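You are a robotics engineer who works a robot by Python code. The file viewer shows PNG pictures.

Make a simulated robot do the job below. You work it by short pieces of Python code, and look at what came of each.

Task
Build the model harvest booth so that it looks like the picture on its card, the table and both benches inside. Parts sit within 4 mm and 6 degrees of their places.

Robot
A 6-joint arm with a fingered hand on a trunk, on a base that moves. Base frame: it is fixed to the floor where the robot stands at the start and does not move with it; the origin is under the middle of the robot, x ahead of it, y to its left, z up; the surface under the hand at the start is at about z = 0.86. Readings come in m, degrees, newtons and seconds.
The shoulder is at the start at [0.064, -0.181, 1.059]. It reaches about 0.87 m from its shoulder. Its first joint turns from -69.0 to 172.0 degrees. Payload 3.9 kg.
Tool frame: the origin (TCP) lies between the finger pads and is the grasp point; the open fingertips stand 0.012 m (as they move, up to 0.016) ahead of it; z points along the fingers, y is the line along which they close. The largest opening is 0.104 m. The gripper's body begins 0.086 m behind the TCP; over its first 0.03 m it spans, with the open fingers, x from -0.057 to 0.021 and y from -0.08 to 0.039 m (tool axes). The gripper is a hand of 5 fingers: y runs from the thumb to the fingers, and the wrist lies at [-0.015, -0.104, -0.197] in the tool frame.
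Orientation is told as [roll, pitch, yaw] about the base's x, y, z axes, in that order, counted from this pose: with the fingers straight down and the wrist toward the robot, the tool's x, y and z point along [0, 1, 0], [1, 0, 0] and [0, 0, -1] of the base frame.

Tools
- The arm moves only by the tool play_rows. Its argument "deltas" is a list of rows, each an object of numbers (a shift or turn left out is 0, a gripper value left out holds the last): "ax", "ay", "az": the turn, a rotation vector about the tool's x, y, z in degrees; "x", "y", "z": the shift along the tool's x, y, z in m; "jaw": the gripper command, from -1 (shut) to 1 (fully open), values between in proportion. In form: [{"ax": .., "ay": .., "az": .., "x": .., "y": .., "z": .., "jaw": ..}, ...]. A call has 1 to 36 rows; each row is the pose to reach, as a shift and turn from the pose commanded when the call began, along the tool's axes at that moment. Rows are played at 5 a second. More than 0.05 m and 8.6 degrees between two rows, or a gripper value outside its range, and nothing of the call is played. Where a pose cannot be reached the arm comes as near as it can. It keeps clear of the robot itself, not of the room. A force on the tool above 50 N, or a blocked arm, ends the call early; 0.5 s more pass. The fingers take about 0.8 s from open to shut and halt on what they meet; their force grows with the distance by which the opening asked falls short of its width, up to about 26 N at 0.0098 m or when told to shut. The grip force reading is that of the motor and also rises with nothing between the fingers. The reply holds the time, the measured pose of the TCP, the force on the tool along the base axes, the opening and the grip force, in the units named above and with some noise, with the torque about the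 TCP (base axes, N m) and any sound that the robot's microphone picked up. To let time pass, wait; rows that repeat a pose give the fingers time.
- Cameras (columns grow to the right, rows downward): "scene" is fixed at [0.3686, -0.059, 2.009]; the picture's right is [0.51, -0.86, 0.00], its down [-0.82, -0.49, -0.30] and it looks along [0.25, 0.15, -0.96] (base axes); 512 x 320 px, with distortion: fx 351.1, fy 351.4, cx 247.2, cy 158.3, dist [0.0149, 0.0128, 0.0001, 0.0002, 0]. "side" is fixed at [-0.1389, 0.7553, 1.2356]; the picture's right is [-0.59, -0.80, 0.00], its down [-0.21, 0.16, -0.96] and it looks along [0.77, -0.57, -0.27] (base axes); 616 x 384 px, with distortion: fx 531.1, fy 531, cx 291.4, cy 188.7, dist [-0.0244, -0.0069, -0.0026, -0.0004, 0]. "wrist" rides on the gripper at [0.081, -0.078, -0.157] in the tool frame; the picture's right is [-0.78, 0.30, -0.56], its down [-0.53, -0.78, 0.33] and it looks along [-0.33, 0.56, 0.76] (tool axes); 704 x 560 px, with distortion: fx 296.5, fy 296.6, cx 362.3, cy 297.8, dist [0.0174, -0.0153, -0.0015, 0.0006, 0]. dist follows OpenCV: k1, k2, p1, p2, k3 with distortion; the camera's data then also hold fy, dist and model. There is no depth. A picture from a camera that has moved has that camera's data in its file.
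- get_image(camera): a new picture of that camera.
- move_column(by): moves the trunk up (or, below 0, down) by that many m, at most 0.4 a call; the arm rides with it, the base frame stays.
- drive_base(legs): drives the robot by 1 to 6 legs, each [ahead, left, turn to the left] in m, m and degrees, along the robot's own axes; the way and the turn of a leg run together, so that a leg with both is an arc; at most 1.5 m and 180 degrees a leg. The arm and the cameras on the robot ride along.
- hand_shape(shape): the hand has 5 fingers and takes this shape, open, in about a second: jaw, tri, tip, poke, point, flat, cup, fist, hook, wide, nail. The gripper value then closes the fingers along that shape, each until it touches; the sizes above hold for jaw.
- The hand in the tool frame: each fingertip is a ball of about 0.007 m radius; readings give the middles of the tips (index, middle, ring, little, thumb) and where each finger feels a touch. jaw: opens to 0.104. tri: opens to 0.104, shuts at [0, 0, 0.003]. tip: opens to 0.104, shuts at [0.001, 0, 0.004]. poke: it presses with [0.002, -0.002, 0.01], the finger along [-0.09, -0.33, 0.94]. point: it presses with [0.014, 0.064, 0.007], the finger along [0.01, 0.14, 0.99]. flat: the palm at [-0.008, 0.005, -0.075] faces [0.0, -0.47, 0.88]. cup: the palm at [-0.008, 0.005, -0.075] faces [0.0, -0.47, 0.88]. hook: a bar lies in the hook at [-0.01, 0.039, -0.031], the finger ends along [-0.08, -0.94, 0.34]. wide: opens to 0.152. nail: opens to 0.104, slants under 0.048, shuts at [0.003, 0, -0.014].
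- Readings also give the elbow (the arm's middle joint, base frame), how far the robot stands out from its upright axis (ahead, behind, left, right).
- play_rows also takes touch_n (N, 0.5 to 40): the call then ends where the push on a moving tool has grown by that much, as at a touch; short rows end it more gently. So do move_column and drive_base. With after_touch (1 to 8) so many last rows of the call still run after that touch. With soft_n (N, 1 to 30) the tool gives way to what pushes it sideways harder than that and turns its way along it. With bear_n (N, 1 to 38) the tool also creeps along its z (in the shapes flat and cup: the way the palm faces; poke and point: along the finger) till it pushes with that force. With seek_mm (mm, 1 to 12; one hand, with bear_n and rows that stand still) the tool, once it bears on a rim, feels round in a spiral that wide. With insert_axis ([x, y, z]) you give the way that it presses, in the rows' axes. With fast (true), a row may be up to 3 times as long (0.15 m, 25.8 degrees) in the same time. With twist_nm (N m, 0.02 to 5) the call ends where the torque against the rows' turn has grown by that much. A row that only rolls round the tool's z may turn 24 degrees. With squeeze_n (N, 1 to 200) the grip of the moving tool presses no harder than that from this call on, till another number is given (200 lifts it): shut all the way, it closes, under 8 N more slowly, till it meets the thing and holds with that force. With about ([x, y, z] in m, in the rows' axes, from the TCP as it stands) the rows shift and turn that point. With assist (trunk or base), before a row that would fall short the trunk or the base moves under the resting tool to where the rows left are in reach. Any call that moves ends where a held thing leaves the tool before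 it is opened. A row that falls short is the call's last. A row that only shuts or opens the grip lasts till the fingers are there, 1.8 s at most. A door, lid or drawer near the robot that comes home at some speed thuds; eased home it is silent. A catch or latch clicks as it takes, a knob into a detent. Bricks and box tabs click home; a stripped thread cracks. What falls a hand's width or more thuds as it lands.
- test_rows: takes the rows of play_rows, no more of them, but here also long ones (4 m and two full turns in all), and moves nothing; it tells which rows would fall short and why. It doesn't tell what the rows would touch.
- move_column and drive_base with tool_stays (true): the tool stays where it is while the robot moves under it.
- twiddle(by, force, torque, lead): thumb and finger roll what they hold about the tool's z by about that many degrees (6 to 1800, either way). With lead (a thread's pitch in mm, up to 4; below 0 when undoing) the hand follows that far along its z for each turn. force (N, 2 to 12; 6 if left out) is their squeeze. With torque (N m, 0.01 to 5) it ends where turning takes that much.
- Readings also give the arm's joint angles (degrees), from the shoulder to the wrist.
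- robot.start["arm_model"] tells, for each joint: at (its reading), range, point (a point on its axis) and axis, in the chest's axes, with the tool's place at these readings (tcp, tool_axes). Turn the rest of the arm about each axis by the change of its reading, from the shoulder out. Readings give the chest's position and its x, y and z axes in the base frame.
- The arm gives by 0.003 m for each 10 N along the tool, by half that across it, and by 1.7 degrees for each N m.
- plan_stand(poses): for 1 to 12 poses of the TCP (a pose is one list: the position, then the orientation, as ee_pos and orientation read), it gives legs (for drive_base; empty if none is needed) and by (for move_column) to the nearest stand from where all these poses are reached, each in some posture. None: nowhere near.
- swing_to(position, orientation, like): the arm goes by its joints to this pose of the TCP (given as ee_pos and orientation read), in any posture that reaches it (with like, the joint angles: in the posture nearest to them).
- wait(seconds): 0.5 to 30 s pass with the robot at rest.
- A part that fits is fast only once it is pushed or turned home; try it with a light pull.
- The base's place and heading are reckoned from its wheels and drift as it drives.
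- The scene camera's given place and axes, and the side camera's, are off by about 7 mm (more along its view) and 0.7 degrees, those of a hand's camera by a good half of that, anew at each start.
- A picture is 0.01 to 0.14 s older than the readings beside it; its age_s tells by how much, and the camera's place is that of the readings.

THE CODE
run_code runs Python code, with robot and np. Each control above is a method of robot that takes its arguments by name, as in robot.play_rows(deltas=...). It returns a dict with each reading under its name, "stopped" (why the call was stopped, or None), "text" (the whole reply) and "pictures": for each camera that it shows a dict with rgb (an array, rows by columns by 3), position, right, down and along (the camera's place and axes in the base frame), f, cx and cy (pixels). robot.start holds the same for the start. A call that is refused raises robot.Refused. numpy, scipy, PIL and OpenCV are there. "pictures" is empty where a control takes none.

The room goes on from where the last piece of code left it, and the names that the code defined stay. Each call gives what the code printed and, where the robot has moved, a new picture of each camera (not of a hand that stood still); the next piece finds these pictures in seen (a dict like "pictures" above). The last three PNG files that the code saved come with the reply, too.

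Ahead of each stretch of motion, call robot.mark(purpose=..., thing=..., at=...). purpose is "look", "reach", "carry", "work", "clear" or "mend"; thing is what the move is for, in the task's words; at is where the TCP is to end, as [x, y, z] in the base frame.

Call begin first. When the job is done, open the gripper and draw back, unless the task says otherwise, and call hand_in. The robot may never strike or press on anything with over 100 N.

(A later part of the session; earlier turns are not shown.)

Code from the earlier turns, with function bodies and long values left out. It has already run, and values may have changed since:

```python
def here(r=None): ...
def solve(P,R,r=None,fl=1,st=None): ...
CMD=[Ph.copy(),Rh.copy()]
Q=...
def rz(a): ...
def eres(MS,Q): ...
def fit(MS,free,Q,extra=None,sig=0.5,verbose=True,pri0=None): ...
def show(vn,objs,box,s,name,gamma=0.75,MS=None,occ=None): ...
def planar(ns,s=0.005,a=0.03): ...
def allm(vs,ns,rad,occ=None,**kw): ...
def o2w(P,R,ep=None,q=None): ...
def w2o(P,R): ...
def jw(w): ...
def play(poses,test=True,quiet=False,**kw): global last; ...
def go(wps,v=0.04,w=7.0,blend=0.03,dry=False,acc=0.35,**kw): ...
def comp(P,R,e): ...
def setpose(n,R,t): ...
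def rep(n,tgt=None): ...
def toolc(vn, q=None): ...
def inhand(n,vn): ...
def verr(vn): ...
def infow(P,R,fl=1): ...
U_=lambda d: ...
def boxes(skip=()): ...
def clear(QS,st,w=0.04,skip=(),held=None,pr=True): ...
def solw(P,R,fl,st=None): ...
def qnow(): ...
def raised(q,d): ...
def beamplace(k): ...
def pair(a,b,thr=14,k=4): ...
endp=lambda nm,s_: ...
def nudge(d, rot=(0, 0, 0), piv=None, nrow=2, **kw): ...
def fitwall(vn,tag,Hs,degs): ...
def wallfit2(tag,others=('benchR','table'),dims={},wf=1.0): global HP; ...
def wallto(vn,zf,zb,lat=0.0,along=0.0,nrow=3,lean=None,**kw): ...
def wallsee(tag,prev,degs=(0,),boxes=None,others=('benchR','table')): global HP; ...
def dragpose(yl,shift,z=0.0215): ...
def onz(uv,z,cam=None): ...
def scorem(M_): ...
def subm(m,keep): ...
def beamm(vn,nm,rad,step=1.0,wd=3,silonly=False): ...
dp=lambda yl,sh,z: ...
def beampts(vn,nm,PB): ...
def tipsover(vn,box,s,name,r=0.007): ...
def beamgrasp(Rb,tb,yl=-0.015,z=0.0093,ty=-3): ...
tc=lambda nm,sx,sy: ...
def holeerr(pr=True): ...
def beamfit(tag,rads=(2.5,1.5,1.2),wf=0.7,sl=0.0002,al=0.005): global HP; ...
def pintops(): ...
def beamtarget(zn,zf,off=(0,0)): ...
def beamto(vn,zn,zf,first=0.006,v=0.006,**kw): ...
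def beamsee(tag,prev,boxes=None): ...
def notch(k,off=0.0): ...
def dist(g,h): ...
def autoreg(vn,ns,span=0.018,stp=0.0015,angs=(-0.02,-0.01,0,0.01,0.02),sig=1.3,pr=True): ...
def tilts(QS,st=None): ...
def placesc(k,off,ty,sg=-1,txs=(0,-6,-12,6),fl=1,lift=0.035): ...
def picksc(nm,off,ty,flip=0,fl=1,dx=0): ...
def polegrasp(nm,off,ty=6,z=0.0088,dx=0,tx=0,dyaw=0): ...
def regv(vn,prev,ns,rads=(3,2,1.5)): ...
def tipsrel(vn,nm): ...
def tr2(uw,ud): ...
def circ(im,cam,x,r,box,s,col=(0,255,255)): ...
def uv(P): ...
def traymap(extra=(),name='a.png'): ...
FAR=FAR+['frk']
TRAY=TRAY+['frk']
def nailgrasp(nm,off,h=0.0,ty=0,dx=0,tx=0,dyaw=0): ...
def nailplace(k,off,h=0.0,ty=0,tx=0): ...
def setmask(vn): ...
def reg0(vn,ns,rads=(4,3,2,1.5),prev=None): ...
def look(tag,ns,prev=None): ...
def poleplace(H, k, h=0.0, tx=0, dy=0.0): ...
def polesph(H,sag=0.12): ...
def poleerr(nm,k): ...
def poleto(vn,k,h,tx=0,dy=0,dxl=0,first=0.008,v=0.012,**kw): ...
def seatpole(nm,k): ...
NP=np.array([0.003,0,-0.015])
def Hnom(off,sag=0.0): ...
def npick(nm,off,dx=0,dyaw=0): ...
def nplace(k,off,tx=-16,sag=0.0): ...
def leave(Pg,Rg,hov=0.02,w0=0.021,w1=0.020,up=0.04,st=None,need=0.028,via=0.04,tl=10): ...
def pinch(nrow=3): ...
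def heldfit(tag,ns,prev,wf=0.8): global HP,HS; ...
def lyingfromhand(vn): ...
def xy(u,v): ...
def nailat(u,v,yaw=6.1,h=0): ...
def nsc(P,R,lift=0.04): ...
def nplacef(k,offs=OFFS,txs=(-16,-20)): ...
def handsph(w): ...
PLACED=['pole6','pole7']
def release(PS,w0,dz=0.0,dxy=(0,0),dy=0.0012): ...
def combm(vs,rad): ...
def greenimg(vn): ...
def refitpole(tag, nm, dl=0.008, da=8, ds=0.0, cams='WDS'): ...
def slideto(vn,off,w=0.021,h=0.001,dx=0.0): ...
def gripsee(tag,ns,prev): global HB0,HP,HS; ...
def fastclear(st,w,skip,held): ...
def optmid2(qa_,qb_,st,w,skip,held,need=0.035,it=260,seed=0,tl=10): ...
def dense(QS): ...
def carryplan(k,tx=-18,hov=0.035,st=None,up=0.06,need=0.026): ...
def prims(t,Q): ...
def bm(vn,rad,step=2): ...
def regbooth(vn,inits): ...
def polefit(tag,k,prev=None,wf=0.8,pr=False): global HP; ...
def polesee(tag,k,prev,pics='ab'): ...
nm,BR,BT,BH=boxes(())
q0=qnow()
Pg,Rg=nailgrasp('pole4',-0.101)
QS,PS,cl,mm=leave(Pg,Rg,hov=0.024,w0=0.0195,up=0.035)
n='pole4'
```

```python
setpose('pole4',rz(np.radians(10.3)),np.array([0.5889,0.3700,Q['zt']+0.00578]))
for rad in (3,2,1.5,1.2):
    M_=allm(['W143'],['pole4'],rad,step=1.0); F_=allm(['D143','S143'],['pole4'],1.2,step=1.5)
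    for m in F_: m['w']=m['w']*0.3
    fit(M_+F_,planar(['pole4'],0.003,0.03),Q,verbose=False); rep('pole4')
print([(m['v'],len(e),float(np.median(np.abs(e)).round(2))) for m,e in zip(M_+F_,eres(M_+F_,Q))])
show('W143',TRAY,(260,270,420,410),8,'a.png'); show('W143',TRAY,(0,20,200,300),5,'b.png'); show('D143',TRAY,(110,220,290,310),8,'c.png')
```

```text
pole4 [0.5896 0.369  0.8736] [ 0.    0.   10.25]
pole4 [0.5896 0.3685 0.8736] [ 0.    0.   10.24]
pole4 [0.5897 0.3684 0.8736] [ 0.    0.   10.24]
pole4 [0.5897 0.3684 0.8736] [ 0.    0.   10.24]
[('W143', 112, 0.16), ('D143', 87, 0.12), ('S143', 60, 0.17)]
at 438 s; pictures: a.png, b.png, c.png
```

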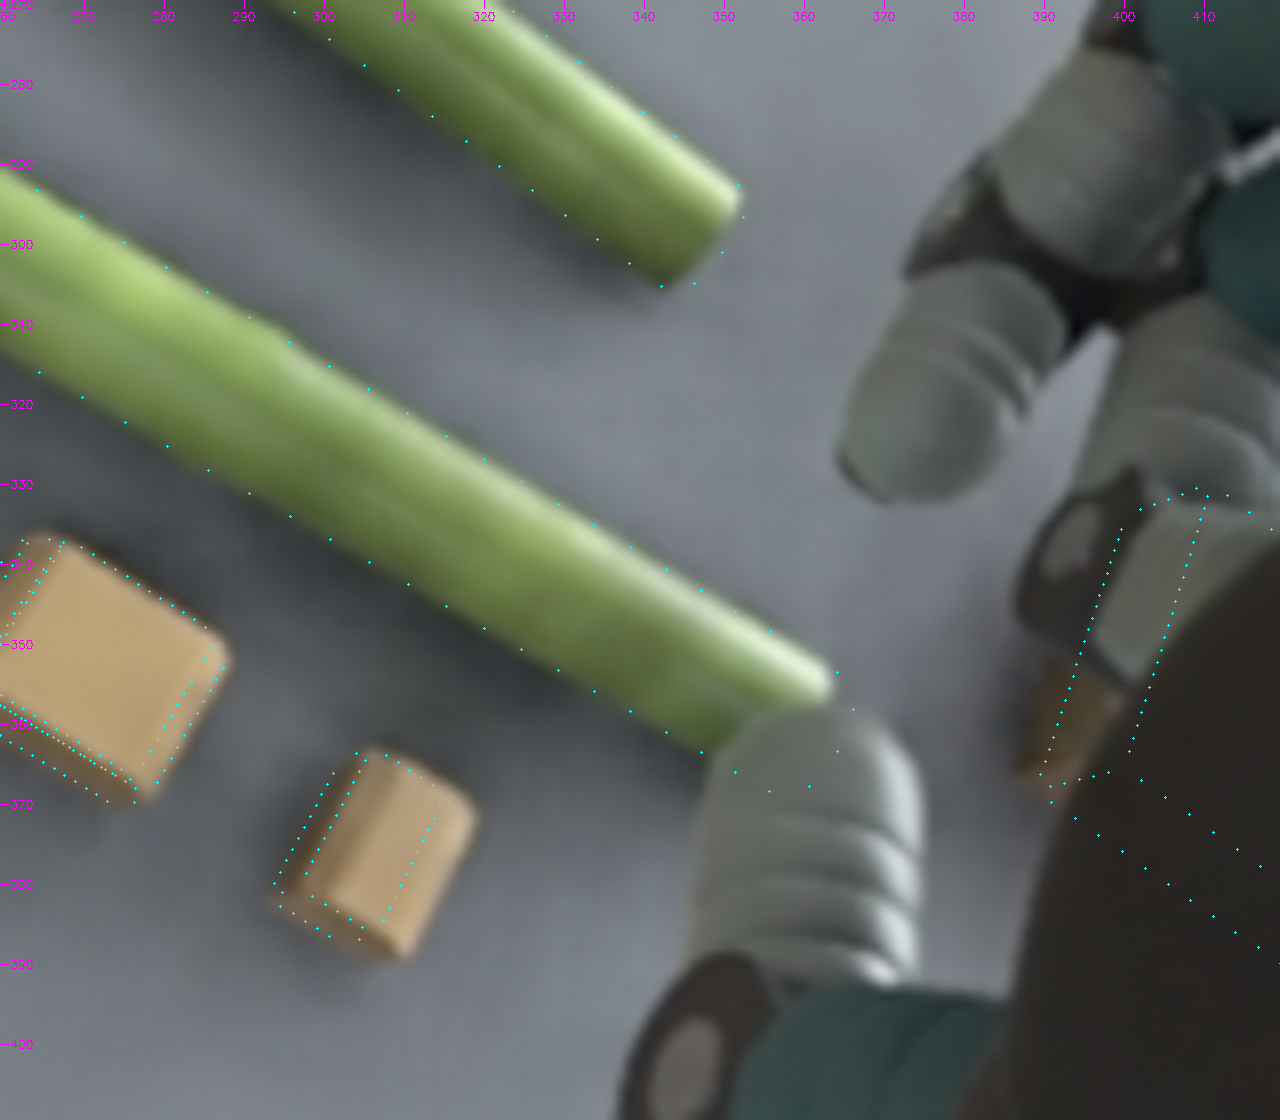

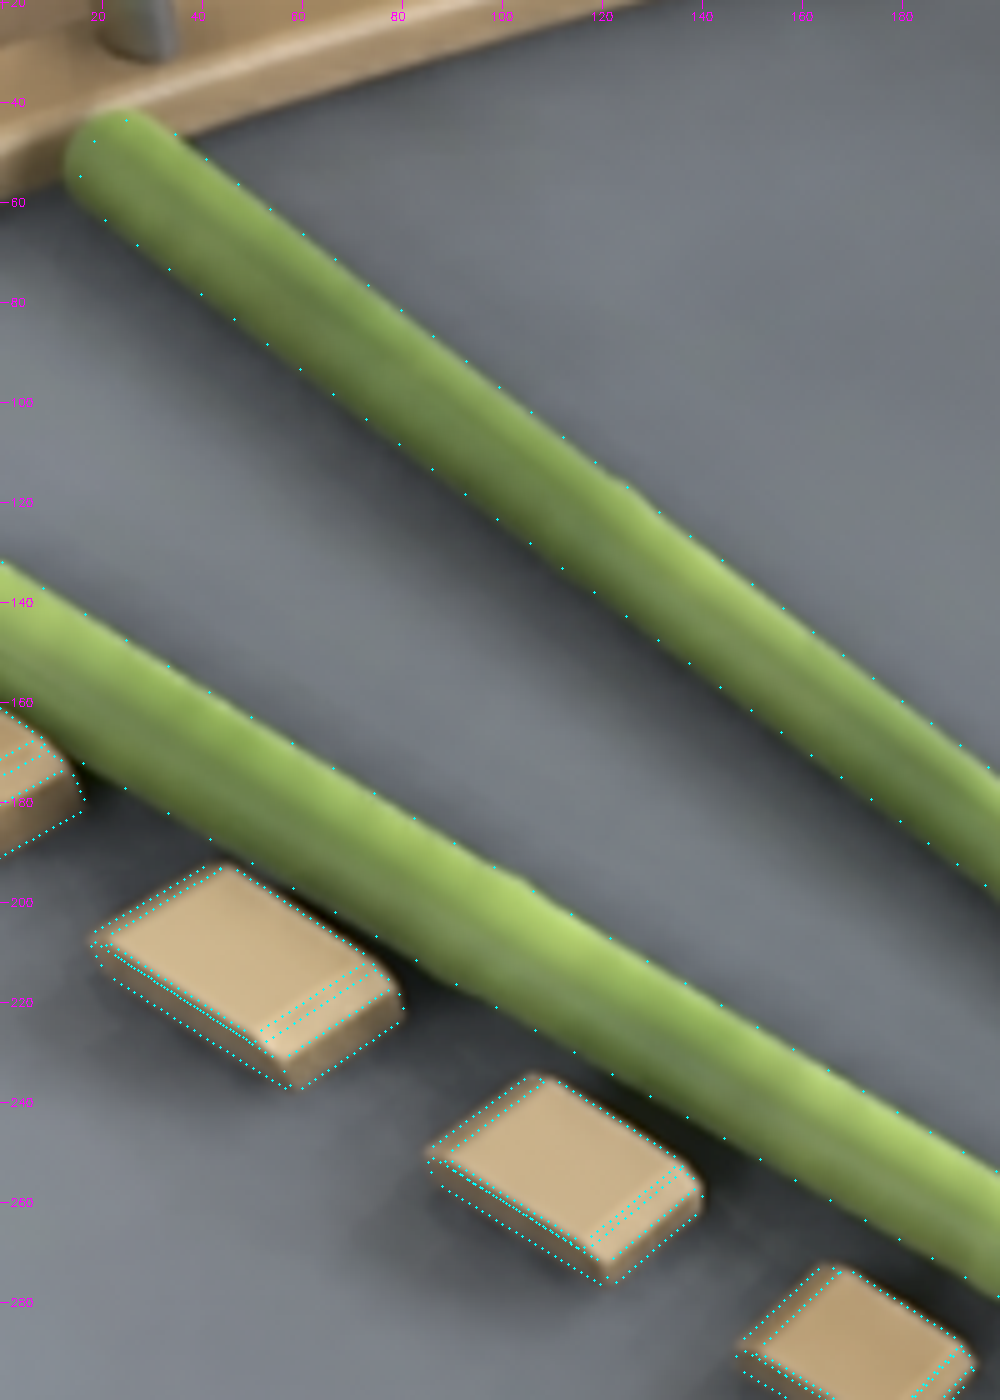

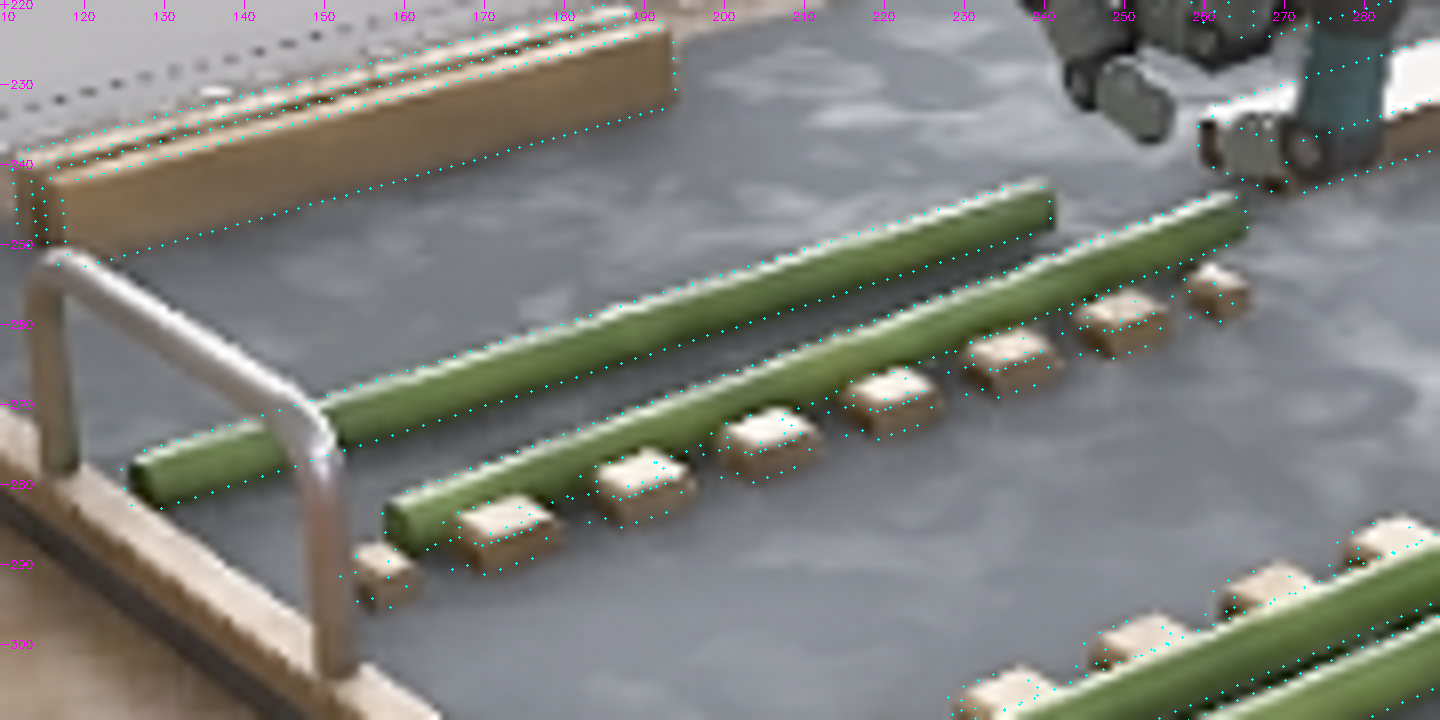

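```python
tipsrel('W143',n)
Pg,Rg=nailgrasp(n,-0.099,h=0.0); print(uv(Pg+Rg@NP)[:2],{k:v[:2] for k,v in clear([solw(Pg,Rg,1)],here(),0.020,skip=('tray','tabletop',n),pr=False).items() if v[0]<0.03})
e=verr('W143'); print(e[0]*1000)
Pc,Rc=comp(Pg,Rg,e); p0,R_=o2w(*CMD); print((Pc-p0)*1000)
robot.mark(purpose='reach',thing='green pole beside the comb',at=list(map(float,w2o(Pc,Rc)[0])))
r=go([(Pc+U_(0.016),Rc),(Pc+U_(0.001),Rc)],v=0.005,blend=0.003,touch_n=2.5)
look('144',[x for x in TRAY if x!=n],'W143'); tipsrel('W144',n); show('W144',TRAY,(280,260,440,420),8,'a.png')
```

```text
[[17.8, -98.1, 28.8], [-3.2, -107.5, 62.8], [-17.3, -96.7, 31.6]]
[0.6326 0.2049] {'thumb': (0.012, 'combA'), 'fing': (0.008, 'pole5'), 'mid': (0.018, 'frk'), 'ring': (0.008, 'frk')}
[0.7203 0.797  0.0212]
[ -0.217   -2.1276 -24.0211]
rows 7 margin 26 slack 0.158 elbow z 1.024 max dq 1 err 0.0000 end q [  3.  25.   0.  93.  -3. -72.  51.]
{'stopped': None, 'clock': 440.5, 'ee_pos': [0.6121, 0.2494, 0.8619], 'orientation': [0.1, -0.1, 9.0], 'ft_force': [-0.2, 0.1, 1.3], 'torque': [-0.02, -0.05, -0.03], 'gripper_width': 0.0195, 'grasp_force': 0.1}
fingertips: [[0.0024, 0.0178, -0.0144], [-0.0076, -0.0037, -0.0463], [-0.0255, -0.0067, -0.0559], [-0.0359, -0.0075, -0.0622], [0.0032, -0.0179, -0.0151]]
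touch: [[0.0058, 0.0127, -0.0057], -, -, -, -]
joints allow a turn about the tool's z of: [120.0, -140.0]
W144 reg [ 0.     -0.001  -0.     -0.0014 -0.0024  0.0005] 1077 0.29
[[18.0, -99.8, 8.4], [-3.7, -109.7, 40.3], [-17.7, -98.9, 9.0]]
at 441 s; pictures: scene, wrist, side, a.png
```

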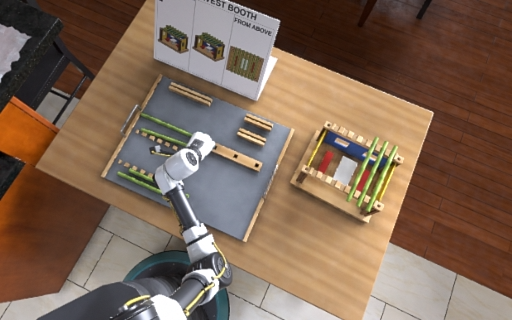

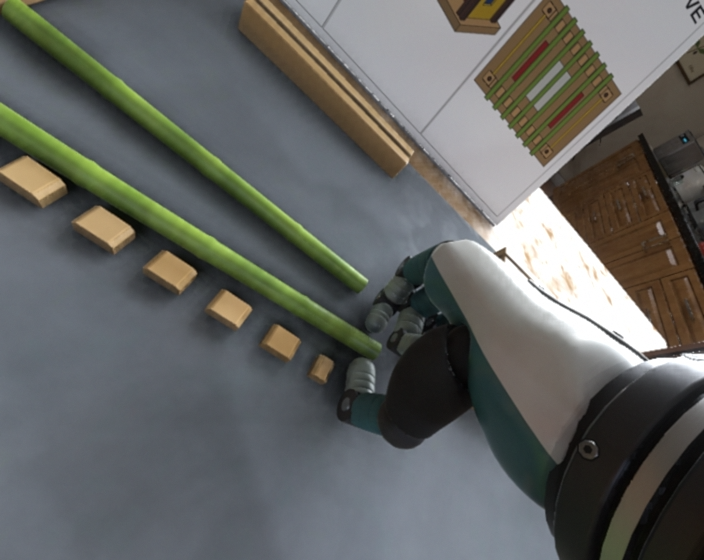

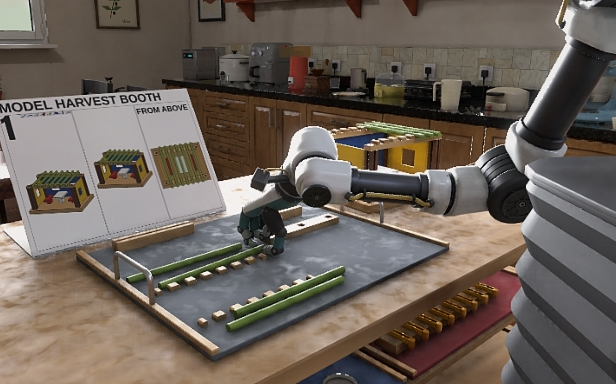

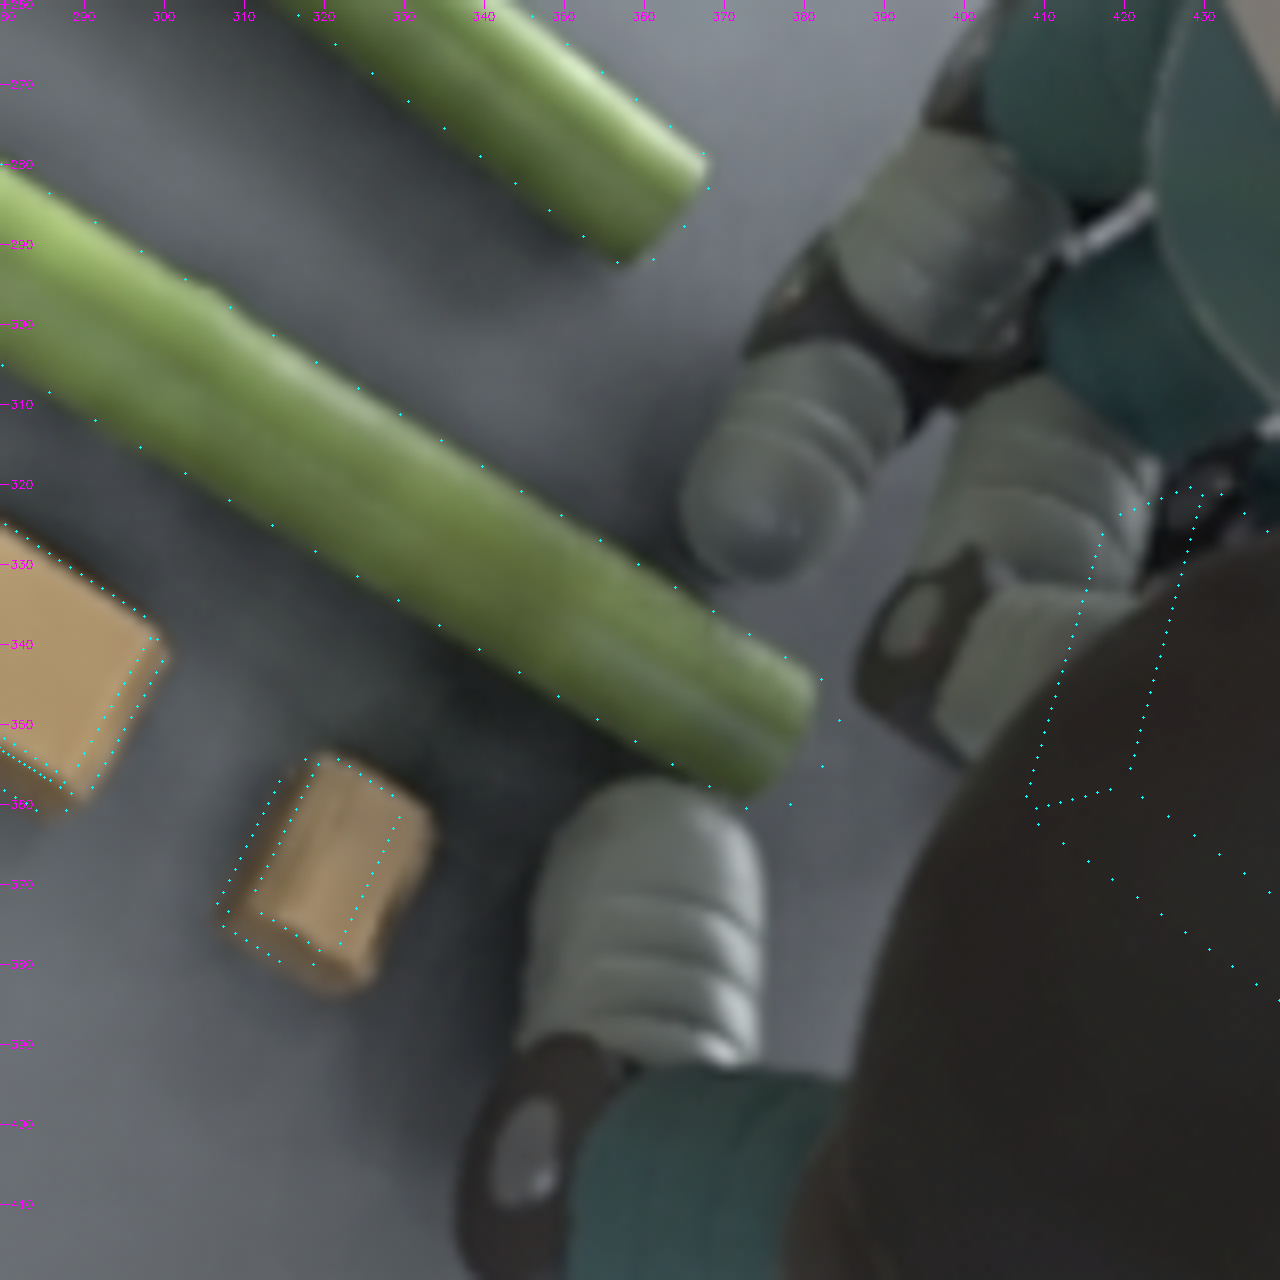

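```python
r=pinch()
gripsee('145',TRAY,'W144'); show('W145',TRAY,(280,260,440,420),8,'a.png')
```

```text
[0.6127, 0.2497, 0.8601] [-0.11, 0.5, 2.19] [[0.0058, 0.0127, -0.0071], None, None, None, [0.003, -0.0181, -0.0067]]
{'stopped': None, 'clock': 442.5, 'ee_pos': [0.6128, 0.2496, 0.8597], 'orientation': [0.0, 0.1, 9.1], 'ft_force': [0.9, 0.0, 2.4], 'torque': [0.01, -0.05, 0.01], 'gripper_width': 0.0111, 'grasp_force': 5.0}
mean force: [0.83, -0.04, 2.95]
fingertips: [[0.0025, 0.0116, -0.0152], [-0.008, -0.004, -0.0482], [-0.0255, -0.0067, -0.0559], [-0.0359, -0.0075, -0.0622], [0.003, -0.0139, -0.0149]]
touch: [[0.0062, 0.0129, -0.009], -, -, -, [0.0031, -0.0067, -0.014]]
joints allow a turn about the tool's z of: [120.0, -140.0]
W145 reg [ 0.001  -0.0014  0.002  -0.0024  0.0027  0.0003] 901 0.26
pole4 [0.5891 0.3687 0.8736] [ 0.    0.   10.08]
   uv [0.6249 0.304 ]
[[12.0, -102.2, 8.9], [-3.4, -112.8, 42.0], [-13.5, -101.8, 8.8]]
[ 1.     0.003 -0.   ] [104.8  -0.1 -12. ]
at 442 s; pictures: scene, wrist, side, a.png
```

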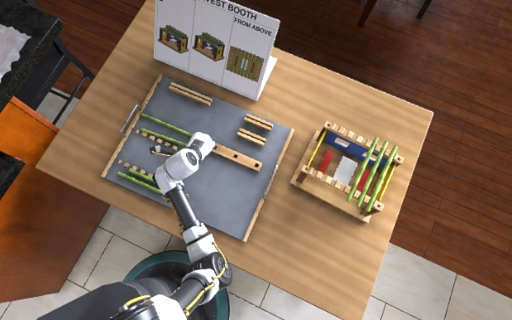

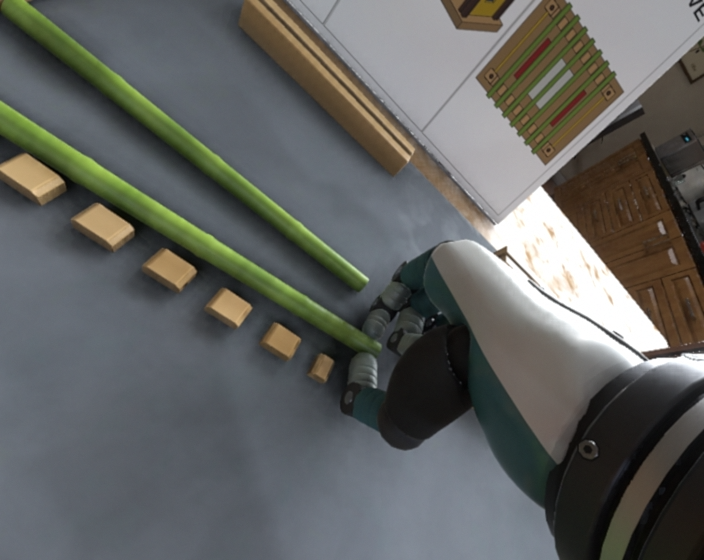

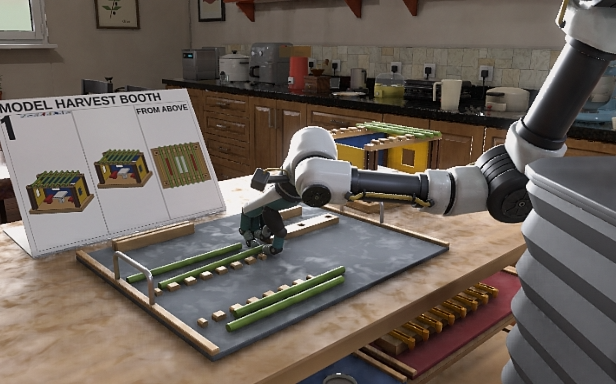

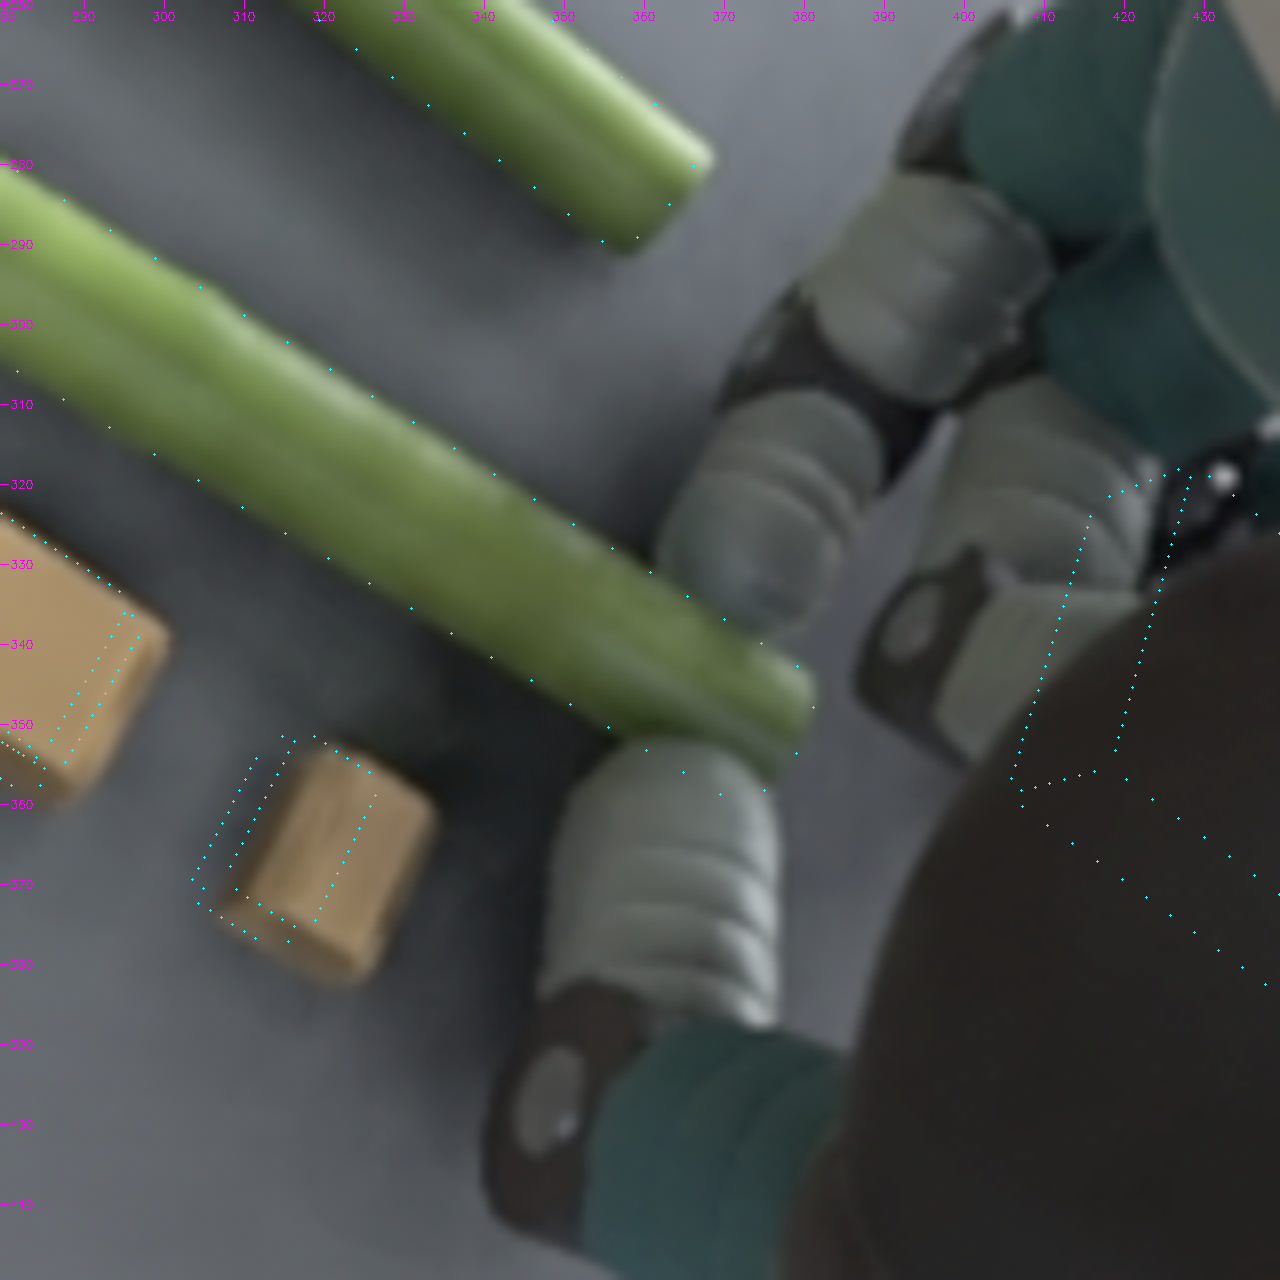

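```python
for i in range(6): Q['W145:%d'%i]=Q['W144:%d'%i]
setpose('pole4',rz(np.radians(10.2)),np.array([0.5897,0.3695,Q['zt']+0.00578])); HP=inhand(n,'W145'); print(HP[0][:,1],HP[1])
e=verr('W145'); print(e[0]*1000)
pa,Ra=toolc('W145'); X0=uv(pa+Ra@NP); print(X0,pa[2]+(Ra@NP)[2]-Q['zt'])
for u_,v_,yw in ((0.604,0.103,-1.2),(0.602,0.103,-2.2),(0.600,0.103,-3.2)):
    P_,R_=nailat(u_,v_,yw); print(u_,v_,yw,'pole at comb end',round(u_+(0.218-v_)*np.tan(np.radians(6.1-yw)),4),[{k:v[:2] for k,v in clear([solw(P_,R_,1)],here(),w_,skip=('tray','tabletop',n),pr=False).items() if v[0]<0.02} for w_ in (0.01,0.02)],infow(P_,R_))
```

```text
[ 1.      0.0006 -0.0002] [ 0.1049  0.0008 -0.0136]
[ 0.9594 -1.134  -0.3055]
[0.6322 0.2031 0.875 ] 0.007214544100046738
0.604 0.103 -1.2 pole at comb end 0.6187 [{'fing': (0.007, 'frk'), 'mid': (0.01, 'frk'), 'ring': (0.016, 'frk')}, {'fing': (0.004, 'frk'), 'mid': (0.01, 'frk'), 'ring': (0.016, 'frk')}] q [-16.  39.   0. 105.   2. -73.  74.] m 33 slack 0.203 elbow [ 0.3  -0.11  1.07]
0.602 0.103 -2.2 pole at comb end 0.6188 [{'fing': (0.009, 'frk'), 'mid': (0.011, 'frk'), 'ring': (0.018, 'frk')}, {'fing': (0.006, 'frk'), 'mid': (0.011, 'frk'), 'ring': (0.018, 'frk')}] q [-16.  38.   0. 105.   1. -74.  74.] m 33 slack 0.204 elbow [ 0.29 -0.11  1.07]
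0.6 0.103 -3.2 pole at comb end 0.6188 [{'fing': (0.011, 'frk'), 'mid': (0.013, 'frk')}, {'fing': (0.007, 'frk'), 'mid': (0.013, 'frk')}] q [-16.  37.   0. 105.   0. -75.  75.] m 32 slack 0.205 elbow [ 0.29 -0.11  1.06]
at 442 s; pictures: none, as the robot has not moved
```

```python
e=verr('W145')
a0=np.array([0.6322,0.2031]); a1=np.array([0.602,0.102]); y0,y1=10.15,-2.5
def wp(s,h): 
    a=a0+(a1-a0)*s; return comp(*nailat(a[0],a[1],y0+(y1-y0)*s,h),e)
W_=[wp(0,0.009),wp(0.03,0.020),wp(0.5,0.021),wp(0.96,0.019),wp(1,0.008),wp(1,0.0012)]
print((wp(0,0)[0]-o2w(*CMD)[0])*1000)
ps_=go(W_,v=0.014,w=2.5,blend=0.008,dry=True)
qs=[solve(p[0],p[1],fl=1) for p in ps_]; print([min((v[0],k,v[1]) for k,v in clear([q],here(),0.01,skip=('tray','tabletop',n),pr=False).items()) for q in qs])
robot.mark(purpose='work',thing='draw the green pole out past the comb',at=list(map(float,ps_[-1][0])))
r=play(ps_)
look('146',[x for x in TRAY if x!=n],'W144'); lyingfromhand('W146'); refitpole('146',n,dl=0.006,da=5,ds=0.004); tipsrel('W146',n); show('W146',TRAY,(60,100,520,460),3,'a.png')
```

```text
[-0.0117  0.003   0.2849]
rows 12 margin 26 slack 0.160 elbow z 1.026 max dq 4 err 0.0000 end q [-16.  38.   0. 106.   1. -74.  75.]
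[(0.011, 'fing', 'pole5'), (0.017, 'fing', 'pole5'), (0.024, 'fing', 'frk'), (0.015, 'fing', 'frk'), (0.012, 'fing', 'frk'), (0.014, 'fing', 'frk'), (0.015, 'fing', 'frk'), (0.016, 'fing', 'frk'), (0.018, 'fing', 'frk'), (0.017, 'fing', 'frk'), (0.013, 'fing', 'frk'), (0.011, 'fing', 'frk')]
{'stopped': None, 'clock': 445.7, 'ee_pos': [0.5895, 0.1442, 0.8614], 'orientation': [-0.2, 0.3, -3.7], 'ft_force': [0.3, -0.9, -1.0], 'torque': [0.03, 0.03, -0.04], 'gripper_width': 0.0072, 'grasp_force': 4.7}
fingertips: [[0.0034, 0.0093, -0.0138], [-0.0077, -0.0025, -0.0567], [-0.0255, -0.0056, -0.0645], [-0.0365, -0.0058, -0.0686], [0.0035, -0.0132, -0.0147]]
touch: [[0.0038, 0.0049, -0.013], -, -, -, [0.0025, -0.0064, -0.013]]
joints allow a turn about the tool's z of: [70.0, -70.0]
W146 reg [-0.0006 -0.0002  0.0001 -0.0038  0.0009 -0.0022] 931 0.2
pole4 [0.5903 0.2692 0.8736] [ 0.    0.   -2.01]
   uv [0.6155 0.2049]
[[9.6, -103.6, 8.8], [-2.0, -114.2, 51.9], [-12.9, -103.2, 9.9]]
at 446 s; pictures: scene, wrist, side, a.png
```

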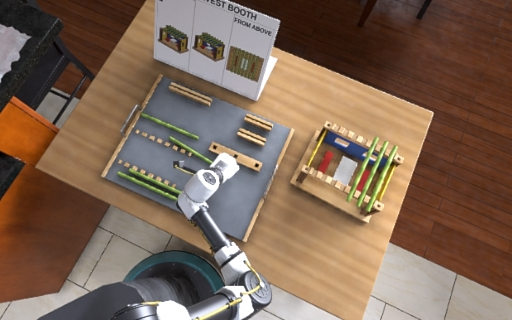

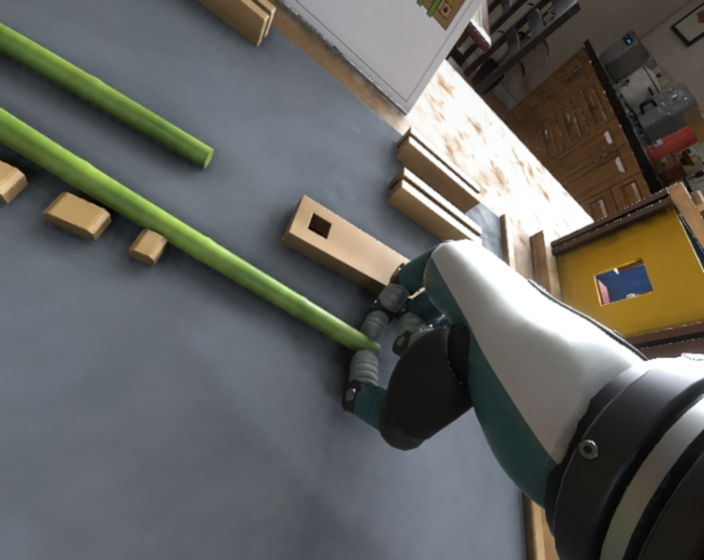

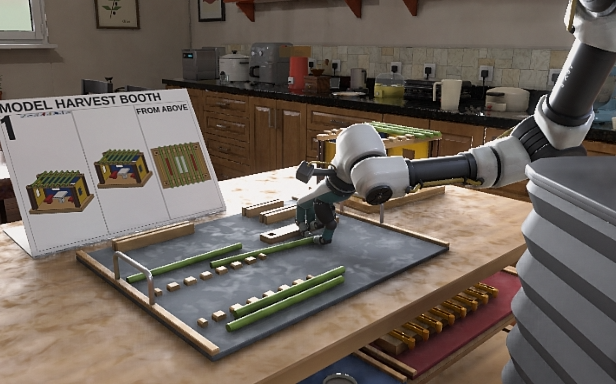

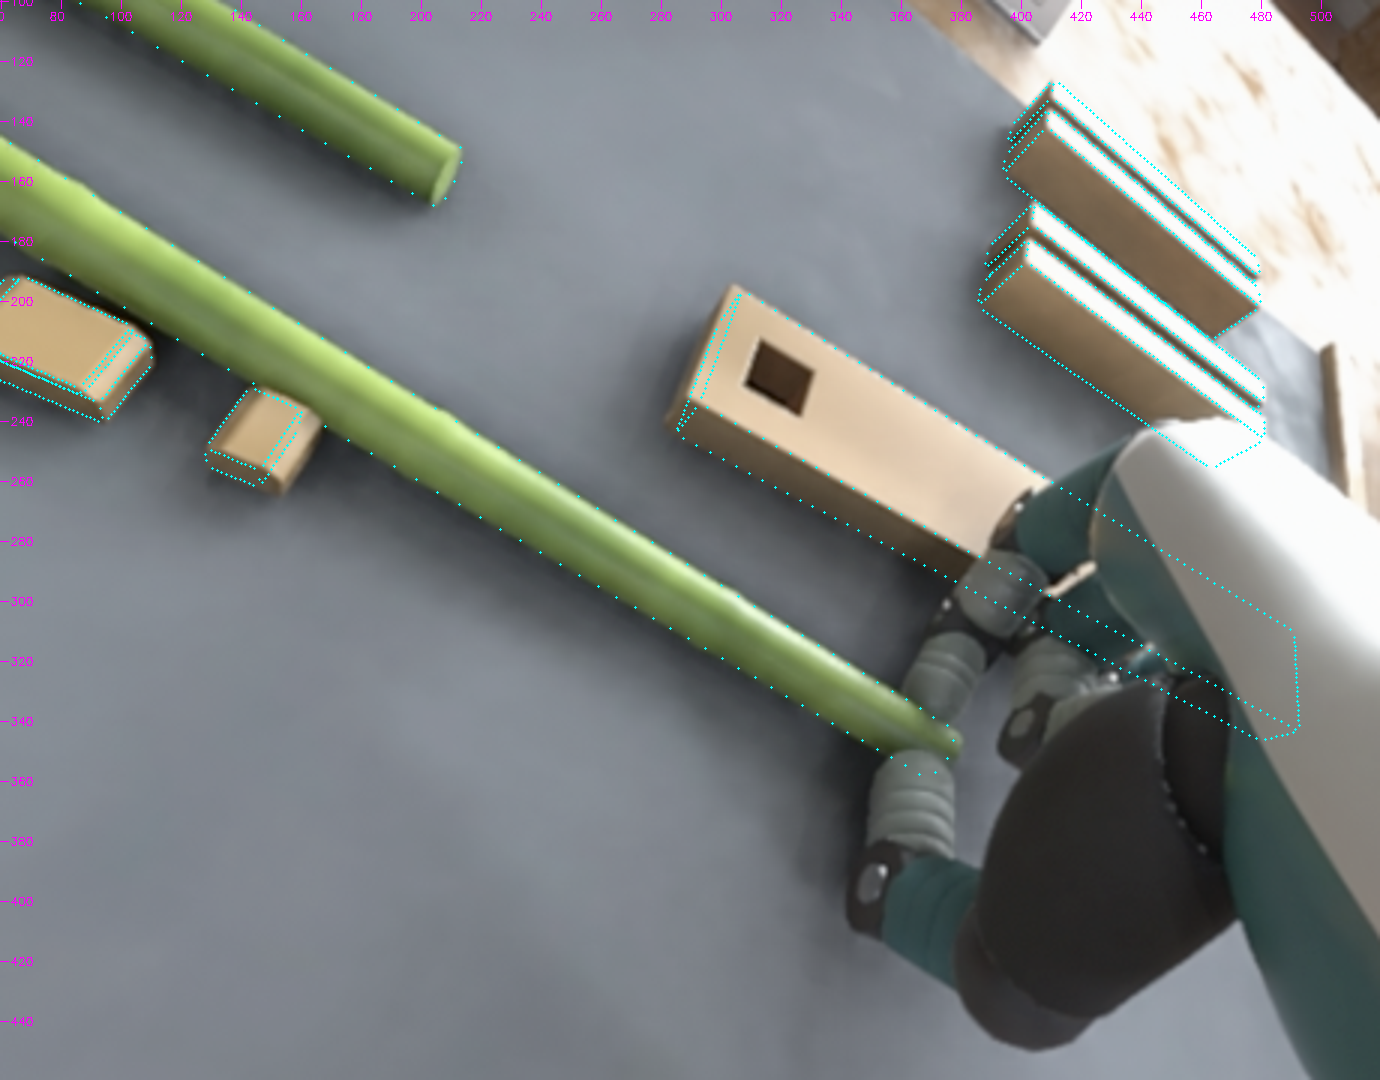

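```python
k=3
for off in (-0.014,-0.010,-0.006,-0.002):
    Pg,Rg=nailgrasp(n,off); print(off,uv(Pg+Rg@NP)[:2].round(4),{k_:v[:2] for k_,v in clear([solw(Pg,Rg,1)],here(),0.02,skip=('tray','tabletop',n),pr=False).items() if v[0]<0.02})
    for tx in (-18,-22):
        print('    ',tx,infow(*poleplace(Hnom(off),k,0,tx)),'|',infow(*poleplace(Hnom(off),k,0.035,tx)))
```

```text
-0.014 [0.6136 0.1911] {'fing': (0.012, 'frk'), 'mid': (0.005, 'frk'), 'ring': (0.01, 'frk')}
     -18 q [  8.  64.   0.  48.  13. -96. 109.] m 18 slack 0.032 elbow [ 0.42 -0.09  1.18] | q [   0.   70.    0.   55.   23. -100.  111.] m 14 slack 0.046 elbow [ 0.42 -0.11  1.21]
     -22 q [ 11.  61.   0.  44.   5. -96. 108.] m 18 slack 0.027 elbow [ 0.42 -0.07  1.17] | q [   5.   67.    0.   52.   13. -101.  109.] m 14 slack 0.040 elbow [ 0.42 -0.1   1.2 ]
-0.01 [0.6141 0.195 ] {'thumb': (0.018, 'combA'), 'fing': (0.016, 'frk'), 'mid': (0.006, 'frk'), 'ring': (0.009, 'frk')}
     -18 q [ 11.  63.   0.  44.  10. -95. 107.] m 19 slack 0.027 elbow [ 0.43 -0.08  1.18] | q [   5.   68.    0.   51.   18. -100.  108.] m 15 slack 0.039 elbow [ 0.43 -0.1   1.21]
     -22 q [ 15.  60.   0.  41.   2. -95. 106.] m 20 slack 0.022 elbow [ 0.43 -0.06  1.17] | q [   9.   65.    0.   49.    9. -100.  107.] m 15 slack 0.034 elbow [ 0.43 -0.09  1.19]
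-0.006 [0.6147 0.199 ] {'thumb': (0.014, 'combA'), 'fing': (0.019, 'frk'), 'mid': (0.008, 'frk'), 'ring': (0.009, 'frk')}
     -18 q [ 16.  62.   0.  40.   6. -94. 105.] m 21 slack 0.021 elbow [ 0.43 -0.07  1.18] | q [ 10.  67.   0.  48.  13. -99. 106.] m 16 slack 0.033 elbow [ 0.43 -0.09  1.2 ]
     -22 q [ 18.  59.   0.  37.  -1. -93. 105.] m 22 slack 0.017 elbow [ 0.43 -0.05  1.17] | q [ 13.  64.   0.  45.   5. -98. 105.] m 16 slack 0.029 elbow [ 0.43 -0.08  1.19]
-0.002 [0.6153 0.2029] {'thumb': (0.01, 'combA'), 'mid': (0.011, 'frk'), 'ring': (0.009, 'frk')}
     -18 q [ 20.  60.   0.  36.   2. -92. 104.] m 23 slack 0.016 elbow [ 0.43 -0.05  1.18] | q [ 15.  65.   0.  44.   9. -97. 104.] m 17 slack 0.027 elbow [ 0.43 -0.08  1.2 ]
     -22 q [ 23.  58.   0.  33.  -5. -91. 104.] m 24 slack 0.012 elbow [ 0.44 -0.04  1.17] | q [ 17.  63.   0.  42.   1. -97. 103.] m 18 slack 0.023 elbow [ 0.43 -0.06  1.19]
at 446 s; pictures: none, as the robot has not moved
```

```python
off=-0.004; e=verr('W146'); print(e[0]*1000)
Pc,Rc=comp(*nailgrasp(n,off),e); p0,R_=o2w(*CMD); d_=(Pc-p0)*[1,1,0]; print(p0,Pc)
ps_=go([(Pc-d_*0.98+U_(0.016),R_),(Pc-d_*0.5+U_(0.019),Rc),(Pc+U_(0.017),Rc)],v=0.022,blend=0.008,dry=True)
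qs=[solve(p[0],p[1],fl=1) for p in ps_]; print([min((v[0],k_,v[1]) for k_,v in clear([q],here(),0.021,skip=('tray','tabletop',n),pr=False).items()) for q in qs])
robot.mark(purpose='reach',thing='middle of the green pole',at=list(map(float,w2o(Pc,Rc)[0])))
r=play([(*w2o(p0-U_(0.0005),R_),jw(0.0205))],quiet=True); print(r['gripper_width'],r.get('touch'))
r=play(ps_)
look('147',[x for x in TRAY if x!=n],'W146'); refitpole('147',n,dl=0.008,da=4,ds=0.004); tipsrel('W147',n); show('W147',TRAY,(60,100,520,460),3,'a.png'); show('D147',TRAY,(190,200,370,290),8,'b.png')
```

```text
[ 0.082  -1.2412  1.1023]
[0.5867 0.1635 0.8618] [0.5899 0.2634 0.8592]
rows 7 margin 22 slack 0.168 elbow z 1.017 max dq 5 err 0.0000 end q [  4.  21.   0.  96. -11. -81.  61.]
[(0.01, 'fing', 'frk'), (0.013, 'fing', 'frk'), (0.012, 'fing', 'frk'), (0.012, 'fing', 'frk'), (0.011, 'fing', 'frk'), (0.02, 'fing', 'frk'), (0.018, 'thumb', 'combA')]
0.0222 [[0.0013, 0.0422, -0.0206], None, None, None, None]
{'stopped': None, 'clock': 449.8, 'ee_pos': [0.5951, 0.2451, 0.8745], 'orientation': [0.3, -0.4, -3.2], 'ft_force': [-0.3, 0.2, -0.2], 'torque': [-0.04, 0.0, -0.02], 'gripper_width': 0.0, 'grasp_force': 5.6}
fingertips: [[0.0052, 0.0026, -0.0124], [-0.0082, -0.0024, -0.0566], [-0.025, -0.0038, -0.0643], [-0.0364, -0.006, -0.0689], [0.0026, -0.0068, -0.0147]]
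joints allow a turn about the tool's z of: [80.0, -210.0]
W147 reg [ 0.     -0.0002  0.0003 -0.003  -0.0012 -0.0018] 1132 0.25
pole4 [0.5904 0.2699 0.8736] [ 0.  0. -2.]
   uv [0.6157 0.2056]
[[3.7, -1.0, 20.6], [-1.6, -14.6, 64.8], [-5.7, -3.6, 22.9]]
at 450 s; pictures: scene, wrist, side, a.png, b.png
```

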